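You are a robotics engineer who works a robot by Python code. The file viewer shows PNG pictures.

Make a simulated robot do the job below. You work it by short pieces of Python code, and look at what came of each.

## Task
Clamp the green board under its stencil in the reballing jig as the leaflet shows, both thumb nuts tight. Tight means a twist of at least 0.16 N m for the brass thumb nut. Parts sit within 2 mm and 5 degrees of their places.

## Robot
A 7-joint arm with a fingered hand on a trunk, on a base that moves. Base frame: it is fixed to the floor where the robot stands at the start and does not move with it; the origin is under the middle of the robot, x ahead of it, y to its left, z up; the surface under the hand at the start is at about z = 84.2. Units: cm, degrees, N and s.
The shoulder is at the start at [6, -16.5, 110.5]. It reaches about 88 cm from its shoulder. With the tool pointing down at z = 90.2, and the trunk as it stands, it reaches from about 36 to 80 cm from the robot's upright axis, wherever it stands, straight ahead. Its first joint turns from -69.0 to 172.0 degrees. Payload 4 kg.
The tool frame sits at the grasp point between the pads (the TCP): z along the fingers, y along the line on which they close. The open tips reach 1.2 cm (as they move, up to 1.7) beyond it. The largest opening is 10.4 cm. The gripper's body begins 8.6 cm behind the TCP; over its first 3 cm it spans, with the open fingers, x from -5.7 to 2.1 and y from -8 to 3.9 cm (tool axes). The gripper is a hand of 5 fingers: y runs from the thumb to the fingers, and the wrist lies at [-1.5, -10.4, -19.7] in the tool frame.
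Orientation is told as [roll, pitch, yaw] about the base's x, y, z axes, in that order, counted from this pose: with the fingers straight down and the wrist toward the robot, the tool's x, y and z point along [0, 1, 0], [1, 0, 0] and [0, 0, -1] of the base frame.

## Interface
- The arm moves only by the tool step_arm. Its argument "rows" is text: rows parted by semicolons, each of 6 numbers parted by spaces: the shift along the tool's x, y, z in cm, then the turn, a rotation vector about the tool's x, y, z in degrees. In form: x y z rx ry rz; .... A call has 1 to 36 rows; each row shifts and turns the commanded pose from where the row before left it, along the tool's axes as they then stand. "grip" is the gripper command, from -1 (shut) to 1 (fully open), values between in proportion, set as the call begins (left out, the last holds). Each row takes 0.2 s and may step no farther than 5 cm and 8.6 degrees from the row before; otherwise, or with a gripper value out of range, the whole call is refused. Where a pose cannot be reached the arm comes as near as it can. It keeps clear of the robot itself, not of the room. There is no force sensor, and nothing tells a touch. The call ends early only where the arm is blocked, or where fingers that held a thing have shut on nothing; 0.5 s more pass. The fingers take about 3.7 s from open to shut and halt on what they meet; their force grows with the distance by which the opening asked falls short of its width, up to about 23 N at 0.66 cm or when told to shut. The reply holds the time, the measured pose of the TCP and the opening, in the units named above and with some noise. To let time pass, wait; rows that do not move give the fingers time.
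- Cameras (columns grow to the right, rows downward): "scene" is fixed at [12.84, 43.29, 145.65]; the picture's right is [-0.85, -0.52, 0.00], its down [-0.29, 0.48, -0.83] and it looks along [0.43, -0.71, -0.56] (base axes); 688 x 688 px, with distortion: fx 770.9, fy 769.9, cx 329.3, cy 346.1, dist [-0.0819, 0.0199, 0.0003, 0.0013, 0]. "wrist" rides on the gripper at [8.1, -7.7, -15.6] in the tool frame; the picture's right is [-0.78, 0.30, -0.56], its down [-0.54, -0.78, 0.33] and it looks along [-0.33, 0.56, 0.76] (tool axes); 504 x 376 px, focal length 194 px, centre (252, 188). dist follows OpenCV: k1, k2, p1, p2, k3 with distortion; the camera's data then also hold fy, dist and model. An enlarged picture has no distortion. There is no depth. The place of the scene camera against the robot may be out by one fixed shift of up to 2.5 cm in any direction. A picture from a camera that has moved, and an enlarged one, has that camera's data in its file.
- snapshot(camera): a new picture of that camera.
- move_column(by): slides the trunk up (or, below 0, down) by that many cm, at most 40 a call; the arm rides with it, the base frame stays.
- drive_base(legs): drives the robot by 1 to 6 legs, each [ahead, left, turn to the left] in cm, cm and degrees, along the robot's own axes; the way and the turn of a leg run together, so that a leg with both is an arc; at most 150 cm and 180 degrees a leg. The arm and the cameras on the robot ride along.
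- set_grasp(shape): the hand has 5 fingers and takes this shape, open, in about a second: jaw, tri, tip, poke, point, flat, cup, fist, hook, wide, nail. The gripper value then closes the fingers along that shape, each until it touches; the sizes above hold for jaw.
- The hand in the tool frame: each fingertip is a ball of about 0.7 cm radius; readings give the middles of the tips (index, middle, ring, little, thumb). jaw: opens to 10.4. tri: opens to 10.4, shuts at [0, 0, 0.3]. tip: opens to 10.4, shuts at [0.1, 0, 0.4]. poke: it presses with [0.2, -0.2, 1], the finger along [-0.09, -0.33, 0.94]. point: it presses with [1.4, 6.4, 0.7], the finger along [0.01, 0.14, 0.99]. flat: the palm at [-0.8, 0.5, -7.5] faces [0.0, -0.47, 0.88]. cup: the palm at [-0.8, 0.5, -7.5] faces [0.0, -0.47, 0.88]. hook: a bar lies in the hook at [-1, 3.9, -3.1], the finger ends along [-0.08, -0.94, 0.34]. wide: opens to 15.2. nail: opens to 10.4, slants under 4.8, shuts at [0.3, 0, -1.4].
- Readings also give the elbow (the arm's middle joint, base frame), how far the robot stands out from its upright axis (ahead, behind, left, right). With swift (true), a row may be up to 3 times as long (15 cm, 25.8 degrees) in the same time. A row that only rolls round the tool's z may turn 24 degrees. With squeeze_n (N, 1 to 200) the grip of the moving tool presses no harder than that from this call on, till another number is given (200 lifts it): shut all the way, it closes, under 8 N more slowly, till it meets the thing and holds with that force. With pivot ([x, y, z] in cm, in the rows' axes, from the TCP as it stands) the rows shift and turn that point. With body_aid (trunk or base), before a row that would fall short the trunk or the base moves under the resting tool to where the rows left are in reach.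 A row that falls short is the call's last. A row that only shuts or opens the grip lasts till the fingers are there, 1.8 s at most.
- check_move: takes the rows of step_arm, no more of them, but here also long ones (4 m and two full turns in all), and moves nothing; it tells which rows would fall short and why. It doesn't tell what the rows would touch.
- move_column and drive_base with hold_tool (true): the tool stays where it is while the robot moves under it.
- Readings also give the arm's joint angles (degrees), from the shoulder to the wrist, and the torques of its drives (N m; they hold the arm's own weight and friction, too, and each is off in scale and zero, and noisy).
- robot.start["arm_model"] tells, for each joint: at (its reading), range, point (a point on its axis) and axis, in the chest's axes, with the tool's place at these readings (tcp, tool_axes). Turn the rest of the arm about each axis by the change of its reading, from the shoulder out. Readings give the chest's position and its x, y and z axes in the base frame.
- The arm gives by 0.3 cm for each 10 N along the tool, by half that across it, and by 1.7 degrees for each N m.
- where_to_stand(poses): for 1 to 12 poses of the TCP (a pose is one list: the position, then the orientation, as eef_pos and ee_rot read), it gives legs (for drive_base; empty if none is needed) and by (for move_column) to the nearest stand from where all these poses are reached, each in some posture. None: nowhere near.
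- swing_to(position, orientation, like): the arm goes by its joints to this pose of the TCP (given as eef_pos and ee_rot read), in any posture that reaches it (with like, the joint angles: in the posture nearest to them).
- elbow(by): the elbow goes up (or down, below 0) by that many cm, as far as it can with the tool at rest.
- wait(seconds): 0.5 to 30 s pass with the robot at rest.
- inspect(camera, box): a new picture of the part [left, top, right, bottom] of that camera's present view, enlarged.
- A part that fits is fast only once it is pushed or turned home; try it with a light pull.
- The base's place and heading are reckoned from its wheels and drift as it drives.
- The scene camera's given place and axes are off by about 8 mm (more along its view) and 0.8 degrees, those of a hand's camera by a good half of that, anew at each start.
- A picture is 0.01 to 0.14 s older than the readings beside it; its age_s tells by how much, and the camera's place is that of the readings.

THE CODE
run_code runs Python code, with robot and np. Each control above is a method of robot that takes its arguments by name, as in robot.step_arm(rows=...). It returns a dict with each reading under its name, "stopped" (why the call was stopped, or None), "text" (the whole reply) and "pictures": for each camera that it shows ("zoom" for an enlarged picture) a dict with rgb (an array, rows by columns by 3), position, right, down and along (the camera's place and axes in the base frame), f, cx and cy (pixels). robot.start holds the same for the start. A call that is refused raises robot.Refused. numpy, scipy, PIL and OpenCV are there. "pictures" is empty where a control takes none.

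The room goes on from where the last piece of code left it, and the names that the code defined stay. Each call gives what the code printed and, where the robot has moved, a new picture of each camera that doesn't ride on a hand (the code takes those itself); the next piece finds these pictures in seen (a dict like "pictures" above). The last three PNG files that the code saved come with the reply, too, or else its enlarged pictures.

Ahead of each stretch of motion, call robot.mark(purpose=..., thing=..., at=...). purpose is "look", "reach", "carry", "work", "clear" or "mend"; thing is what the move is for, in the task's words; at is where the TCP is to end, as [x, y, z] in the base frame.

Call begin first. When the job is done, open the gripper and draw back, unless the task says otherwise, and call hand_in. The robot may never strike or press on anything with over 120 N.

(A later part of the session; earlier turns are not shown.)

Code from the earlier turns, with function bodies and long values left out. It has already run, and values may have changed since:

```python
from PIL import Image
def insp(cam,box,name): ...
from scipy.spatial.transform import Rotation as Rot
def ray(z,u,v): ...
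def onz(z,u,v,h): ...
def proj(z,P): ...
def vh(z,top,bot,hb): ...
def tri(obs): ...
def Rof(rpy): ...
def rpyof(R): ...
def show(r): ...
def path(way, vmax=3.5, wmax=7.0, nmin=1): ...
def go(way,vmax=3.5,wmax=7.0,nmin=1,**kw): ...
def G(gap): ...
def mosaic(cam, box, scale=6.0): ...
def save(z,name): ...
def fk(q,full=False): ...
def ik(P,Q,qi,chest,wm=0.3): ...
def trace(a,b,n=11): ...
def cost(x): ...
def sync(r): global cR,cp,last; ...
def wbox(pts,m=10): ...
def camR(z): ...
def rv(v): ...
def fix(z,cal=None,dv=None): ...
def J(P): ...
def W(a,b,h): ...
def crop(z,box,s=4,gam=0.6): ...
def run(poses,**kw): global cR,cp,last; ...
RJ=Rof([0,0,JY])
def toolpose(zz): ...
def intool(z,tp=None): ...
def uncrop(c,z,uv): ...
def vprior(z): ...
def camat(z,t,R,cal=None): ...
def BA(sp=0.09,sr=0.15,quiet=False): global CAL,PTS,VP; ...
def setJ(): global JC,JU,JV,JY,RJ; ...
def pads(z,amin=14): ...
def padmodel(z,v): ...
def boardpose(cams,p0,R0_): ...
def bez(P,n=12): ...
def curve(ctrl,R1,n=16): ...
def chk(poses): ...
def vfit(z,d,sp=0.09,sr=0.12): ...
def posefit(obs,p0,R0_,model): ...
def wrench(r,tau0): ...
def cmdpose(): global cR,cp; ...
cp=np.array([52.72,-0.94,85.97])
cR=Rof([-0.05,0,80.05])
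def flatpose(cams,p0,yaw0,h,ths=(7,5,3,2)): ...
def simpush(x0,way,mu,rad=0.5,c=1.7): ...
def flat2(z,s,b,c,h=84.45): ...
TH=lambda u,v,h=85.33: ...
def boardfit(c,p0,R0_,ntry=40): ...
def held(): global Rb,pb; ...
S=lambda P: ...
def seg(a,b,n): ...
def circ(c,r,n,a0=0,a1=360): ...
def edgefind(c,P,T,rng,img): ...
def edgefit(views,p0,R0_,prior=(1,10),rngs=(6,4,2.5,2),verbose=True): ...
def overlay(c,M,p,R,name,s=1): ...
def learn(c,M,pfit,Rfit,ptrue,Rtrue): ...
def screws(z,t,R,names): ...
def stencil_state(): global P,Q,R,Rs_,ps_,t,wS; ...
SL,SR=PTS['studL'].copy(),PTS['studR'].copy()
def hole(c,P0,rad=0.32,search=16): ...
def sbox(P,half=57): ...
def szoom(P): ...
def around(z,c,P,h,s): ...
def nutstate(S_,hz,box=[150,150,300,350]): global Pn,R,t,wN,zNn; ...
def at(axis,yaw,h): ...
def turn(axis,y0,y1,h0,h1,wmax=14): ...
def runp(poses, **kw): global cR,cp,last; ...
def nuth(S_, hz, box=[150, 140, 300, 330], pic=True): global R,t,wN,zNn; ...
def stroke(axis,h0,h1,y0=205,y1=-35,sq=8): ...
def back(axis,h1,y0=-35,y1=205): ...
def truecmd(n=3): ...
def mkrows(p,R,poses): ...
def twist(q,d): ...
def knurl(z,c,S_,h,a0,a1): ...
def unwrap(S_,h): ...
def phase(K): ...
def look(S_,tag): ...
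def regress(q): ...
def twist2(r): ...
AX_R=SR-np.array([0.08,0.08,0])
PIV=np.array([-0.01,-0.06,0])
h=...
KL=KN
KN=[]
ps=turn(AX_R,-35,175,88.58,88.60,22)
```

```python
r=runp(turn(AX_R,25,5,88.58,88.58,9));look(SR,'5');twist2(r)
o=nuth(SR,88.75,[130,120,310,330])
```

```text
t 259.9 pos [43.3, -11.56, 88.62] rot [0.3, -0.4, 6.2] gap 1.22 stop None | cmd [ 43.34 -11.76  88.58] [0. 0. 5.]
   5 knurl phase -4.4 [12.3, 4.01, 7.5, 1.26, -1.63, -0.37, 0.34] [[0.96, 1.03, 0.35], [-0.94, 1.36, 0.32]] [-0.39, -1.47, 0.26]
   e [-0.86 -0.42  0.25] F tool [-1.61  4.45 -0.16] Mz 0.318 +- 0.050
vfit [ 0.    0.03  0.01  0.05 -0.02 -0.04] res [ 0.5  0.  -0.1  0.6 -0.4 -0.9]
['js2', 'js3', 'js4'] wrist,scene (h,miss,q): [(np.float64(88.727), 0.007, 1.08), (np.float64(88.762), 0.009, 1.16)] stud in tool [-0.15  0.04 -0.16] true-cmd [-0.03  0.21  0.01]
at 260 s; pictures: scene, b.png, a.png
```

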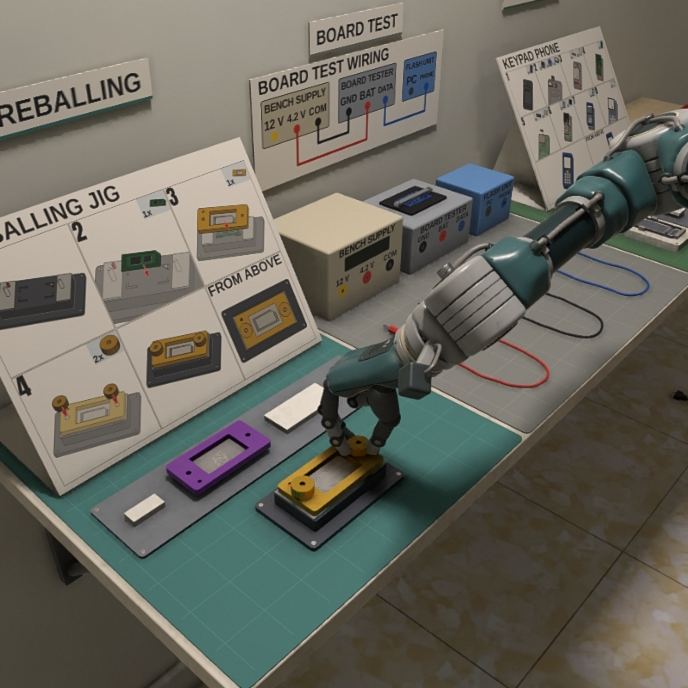

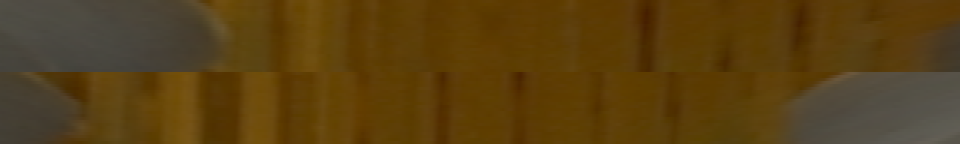

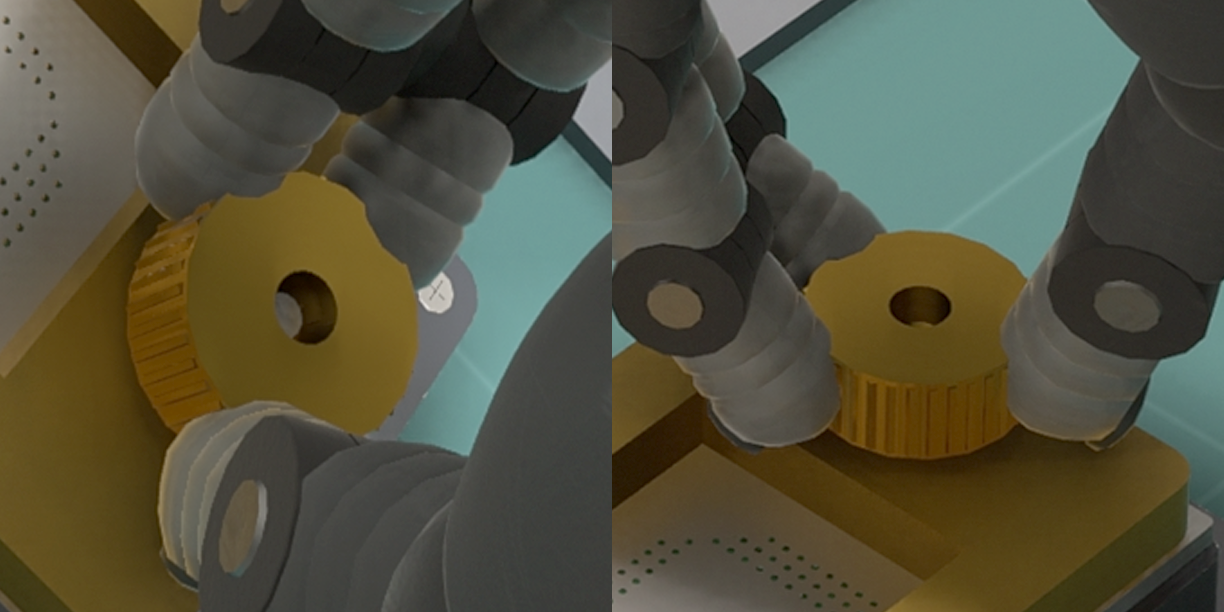

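```python
r=runp(turn(AX_R,5,-3,88.58,88.58,9));look(SR,'-3');twist2(r)
o=nuth(SR,88.75,[130,120,310,330])
Image.fromarray(np.clip((np.vstack([np.repeat((K.astype(float)[...,0]).mean(0)[None,:],40,0) for K in KN])-65)*5,0,255).astype(np.uint8)).resize((1200,100*len(KN)),Image.NEAREST).save('c.png')
```

```text
t 261.1 pos [43.29, -11.58, 88.61] rot [0.5, -0.2, -2.0] gap 1.27 stop None | cmd [ 43.34 -11.77  88.58] [ 0.  0. -3.]
   -3 knurl phase -0.2 [12.78, 3.85, 6.95, 1.24, -1.73, -0.45, 0.43] [[0.96, 1.03, 0.35], [-0.94, 1.36, 0.32]] [-0.28, -1.48, 0.23]
   e [-0.91 -0.42  0.34] F tool [-0.85  4.79 -0.2 ] Mz 0.390 +- 0.050
vfit [-0.01  0.07 -0.04  0.02 -0.01 -0.03] res [ 0.  -0.  -0.1  0. ]
['js2', 'js3'] wrist,scene (h,miss,q): [(np.float64(88.725), 0.006, 1.08), (np.float64(88.761), 0.009, 1.26)] stud in tool [-0.13  0.08 -0.16] true-cmd [-0.06  0.2   0.01]
at 261 s; pictures: scene, b.png, a.png, c.png
```

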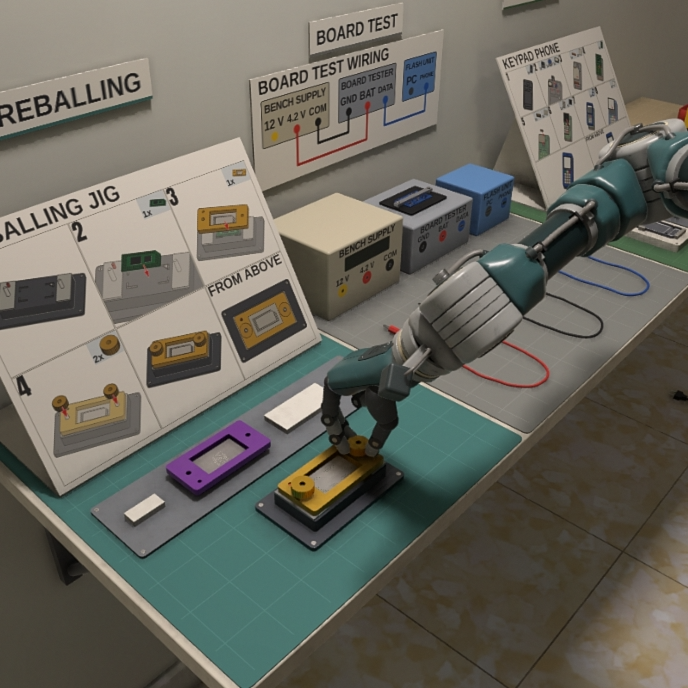

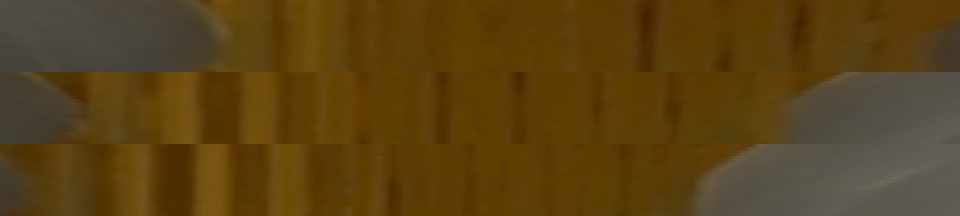

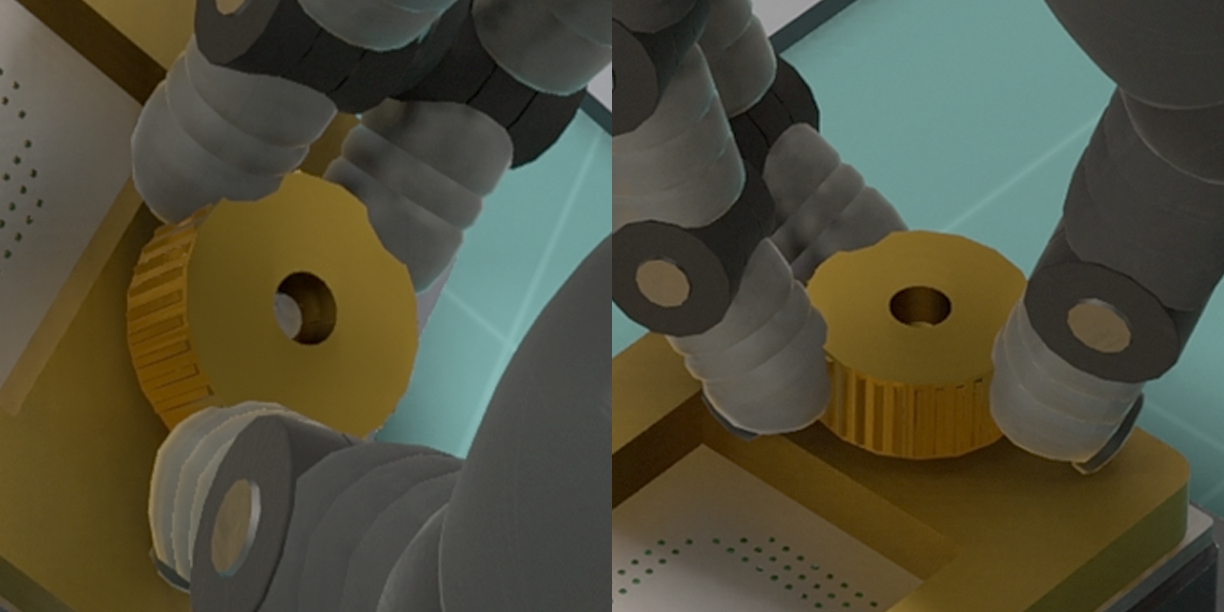

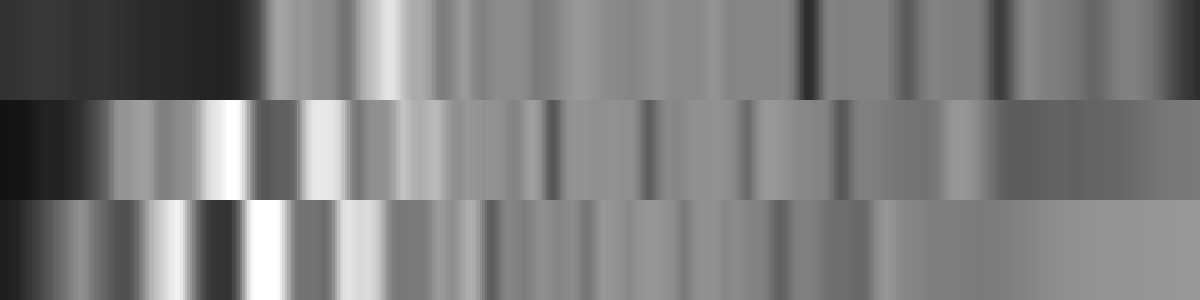

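```python
e=np.array([41.0,-22.0,102.0])
robot.mark(purpose='clear',thing='reballing jig',at=e.tolist())
c0=cp.copy()
ps=[(c0,cR),(c0+[0,0,0.5],cR),(c0+[0,0,1.5],cR),(c0+[0,0,2.8],cR)]
ps2=[(p,cR) for p in bez([c0+[0,0,2.8],c0+[0,0,8],e+[0.3,1.5,-1],e],8)]
if chk(ps+ps2):
    r=run(ps,grip=G(3.8))
    r=run(ps2,grip=1)
zF=mosaic('scene',[250,415,410,555]);save(zF,'a.png');sF=fix(zF)
for n,S_ in (('L',SL),('R',SR)):
    a,q=hole(sF,np.r_[S_[:2],88.75],search=10);o,dd=ray(sF,*a);k=((S_-o)[:2]@dd[:2])/(dd[:2]@dd[:2]);X=o+k*dd;print(n,round(X[2],3),round(np.linalg.norm((X-S_)[:2]),3),q)
SMS=seg((5,-2.79,0),(-5,-2.79,0),40)+seg((4.5,2.79,0),(-4.5,2.79,0),40)+seg((5.59,-2.2,0),(5.59,-1.2,0),8)+seg((5.59,1,0),(5.59,2.2,0),8)+seg((1,1.79,0),(-2.8,1.79,0),20)+seg((-3,-1.6,0),(-3,1.6,0),16)+seg((2.8,-1.79,0),(-2.8,-1.79,0),20)
P,Q=edgefit([(sF,SMS)],W(0.03,0.03,87.42),RJ,prior=(np.array([1,1,0.001]),10),rngs=(8,6,4,2));print('stencil mm',J(P)*10,Rot.from_matrix(RJ.T@Q).as_rotvec(degrees=True))
print('left knurl phase',phase(unwrap(SL,88.75)),phase(KL[-1]))
zA=insp('scene',[70,300,430,600],'b.png');print({n:proj(fix(dict(zA,cam='scene')),PTS[n]) for n in('pl','pp','pr')})
```

```text
every row is in reach
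t 263.3 pos [43.39, -11.66, 91.5] rot [0.0, -0.2, -2.8] gap 4.02 stop None | cmd [ 43.34 -11.77  91.38] [ 0.  0. -3.]
t 265.3 pos [41.07, -21.79, 102.08] rot [0.0, -0.1, -2.7] gap 9.89 stop None | cmd [ 41. -22. 102.] [ 0.  0. -3.]
L 88.769 0.005 1.600246
R 88.776 0.008 1.5762554
edges [152] med 0.20
stencil mm [ -0.9    0.07 874.2 ] [-0.54 -0.12  0.07]
left knurl phase -4.415424144079513 -4.822713892473182
{'pl': array([230.71, 383.9 ]), 'pp': array([251.71, 399.6 ]), 'pr': array([343.29, 311.17])}
at 265 s; pictures: scene, a.png, b.png
```

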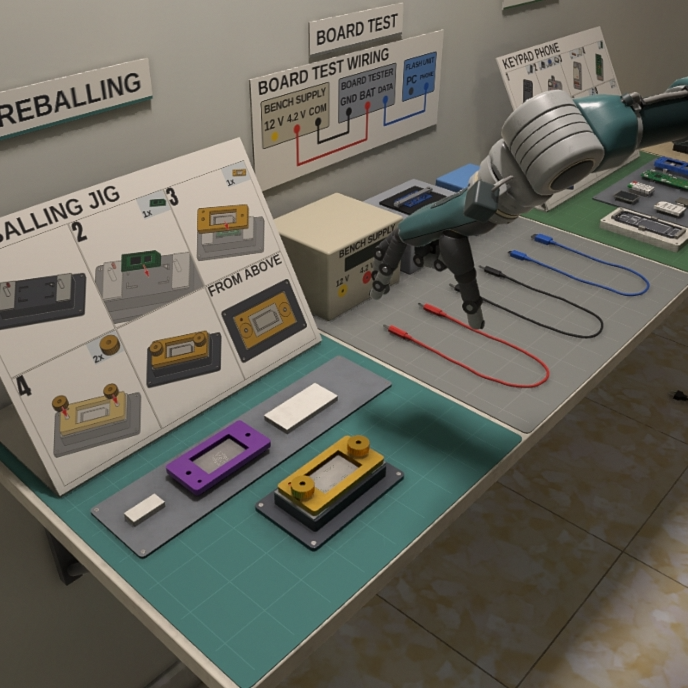

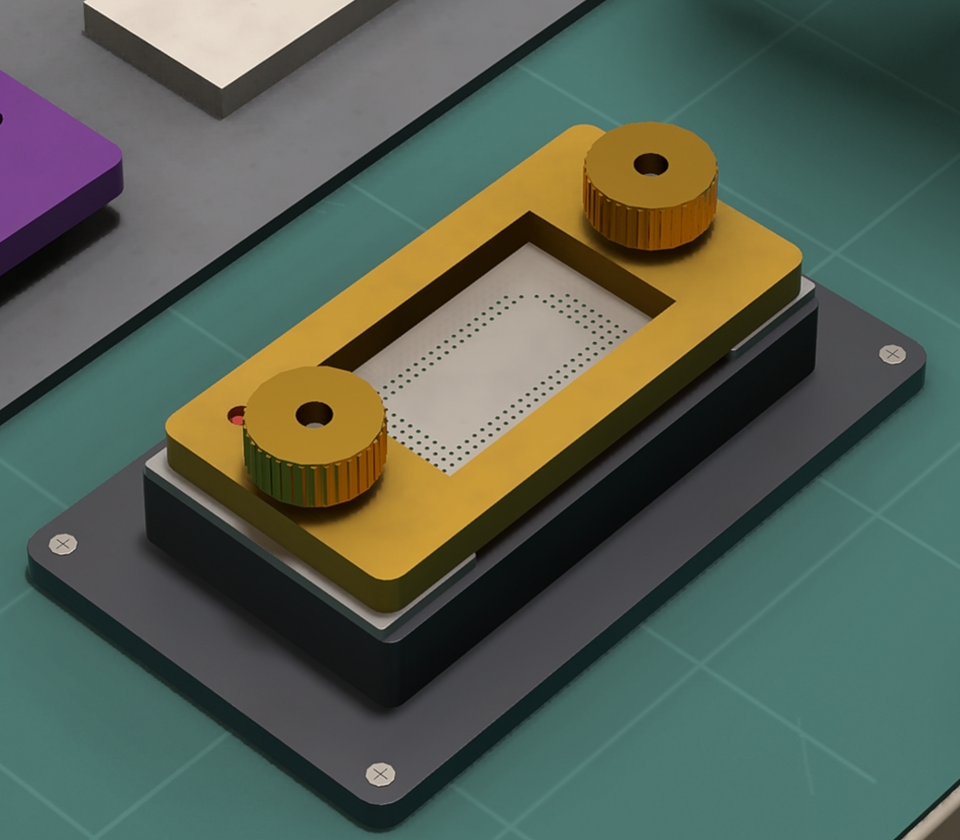

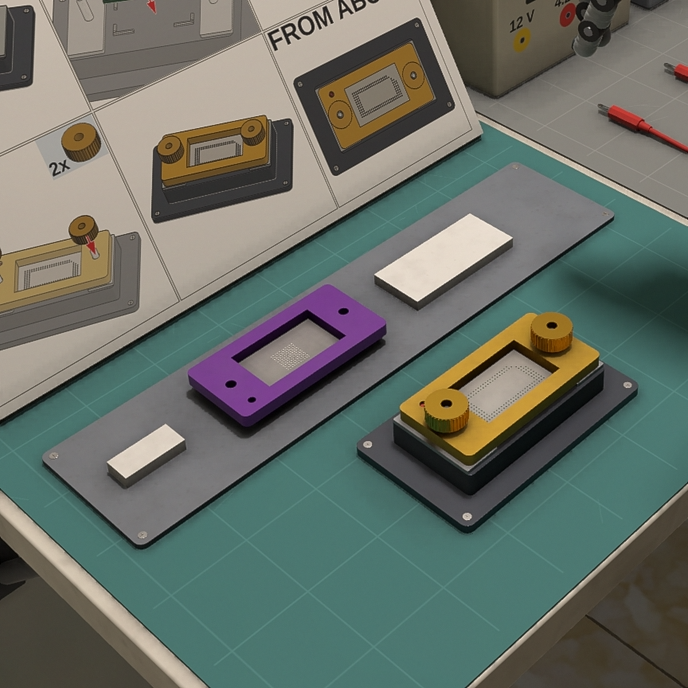

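Request:
hand_in()

```text
Handed in.
```

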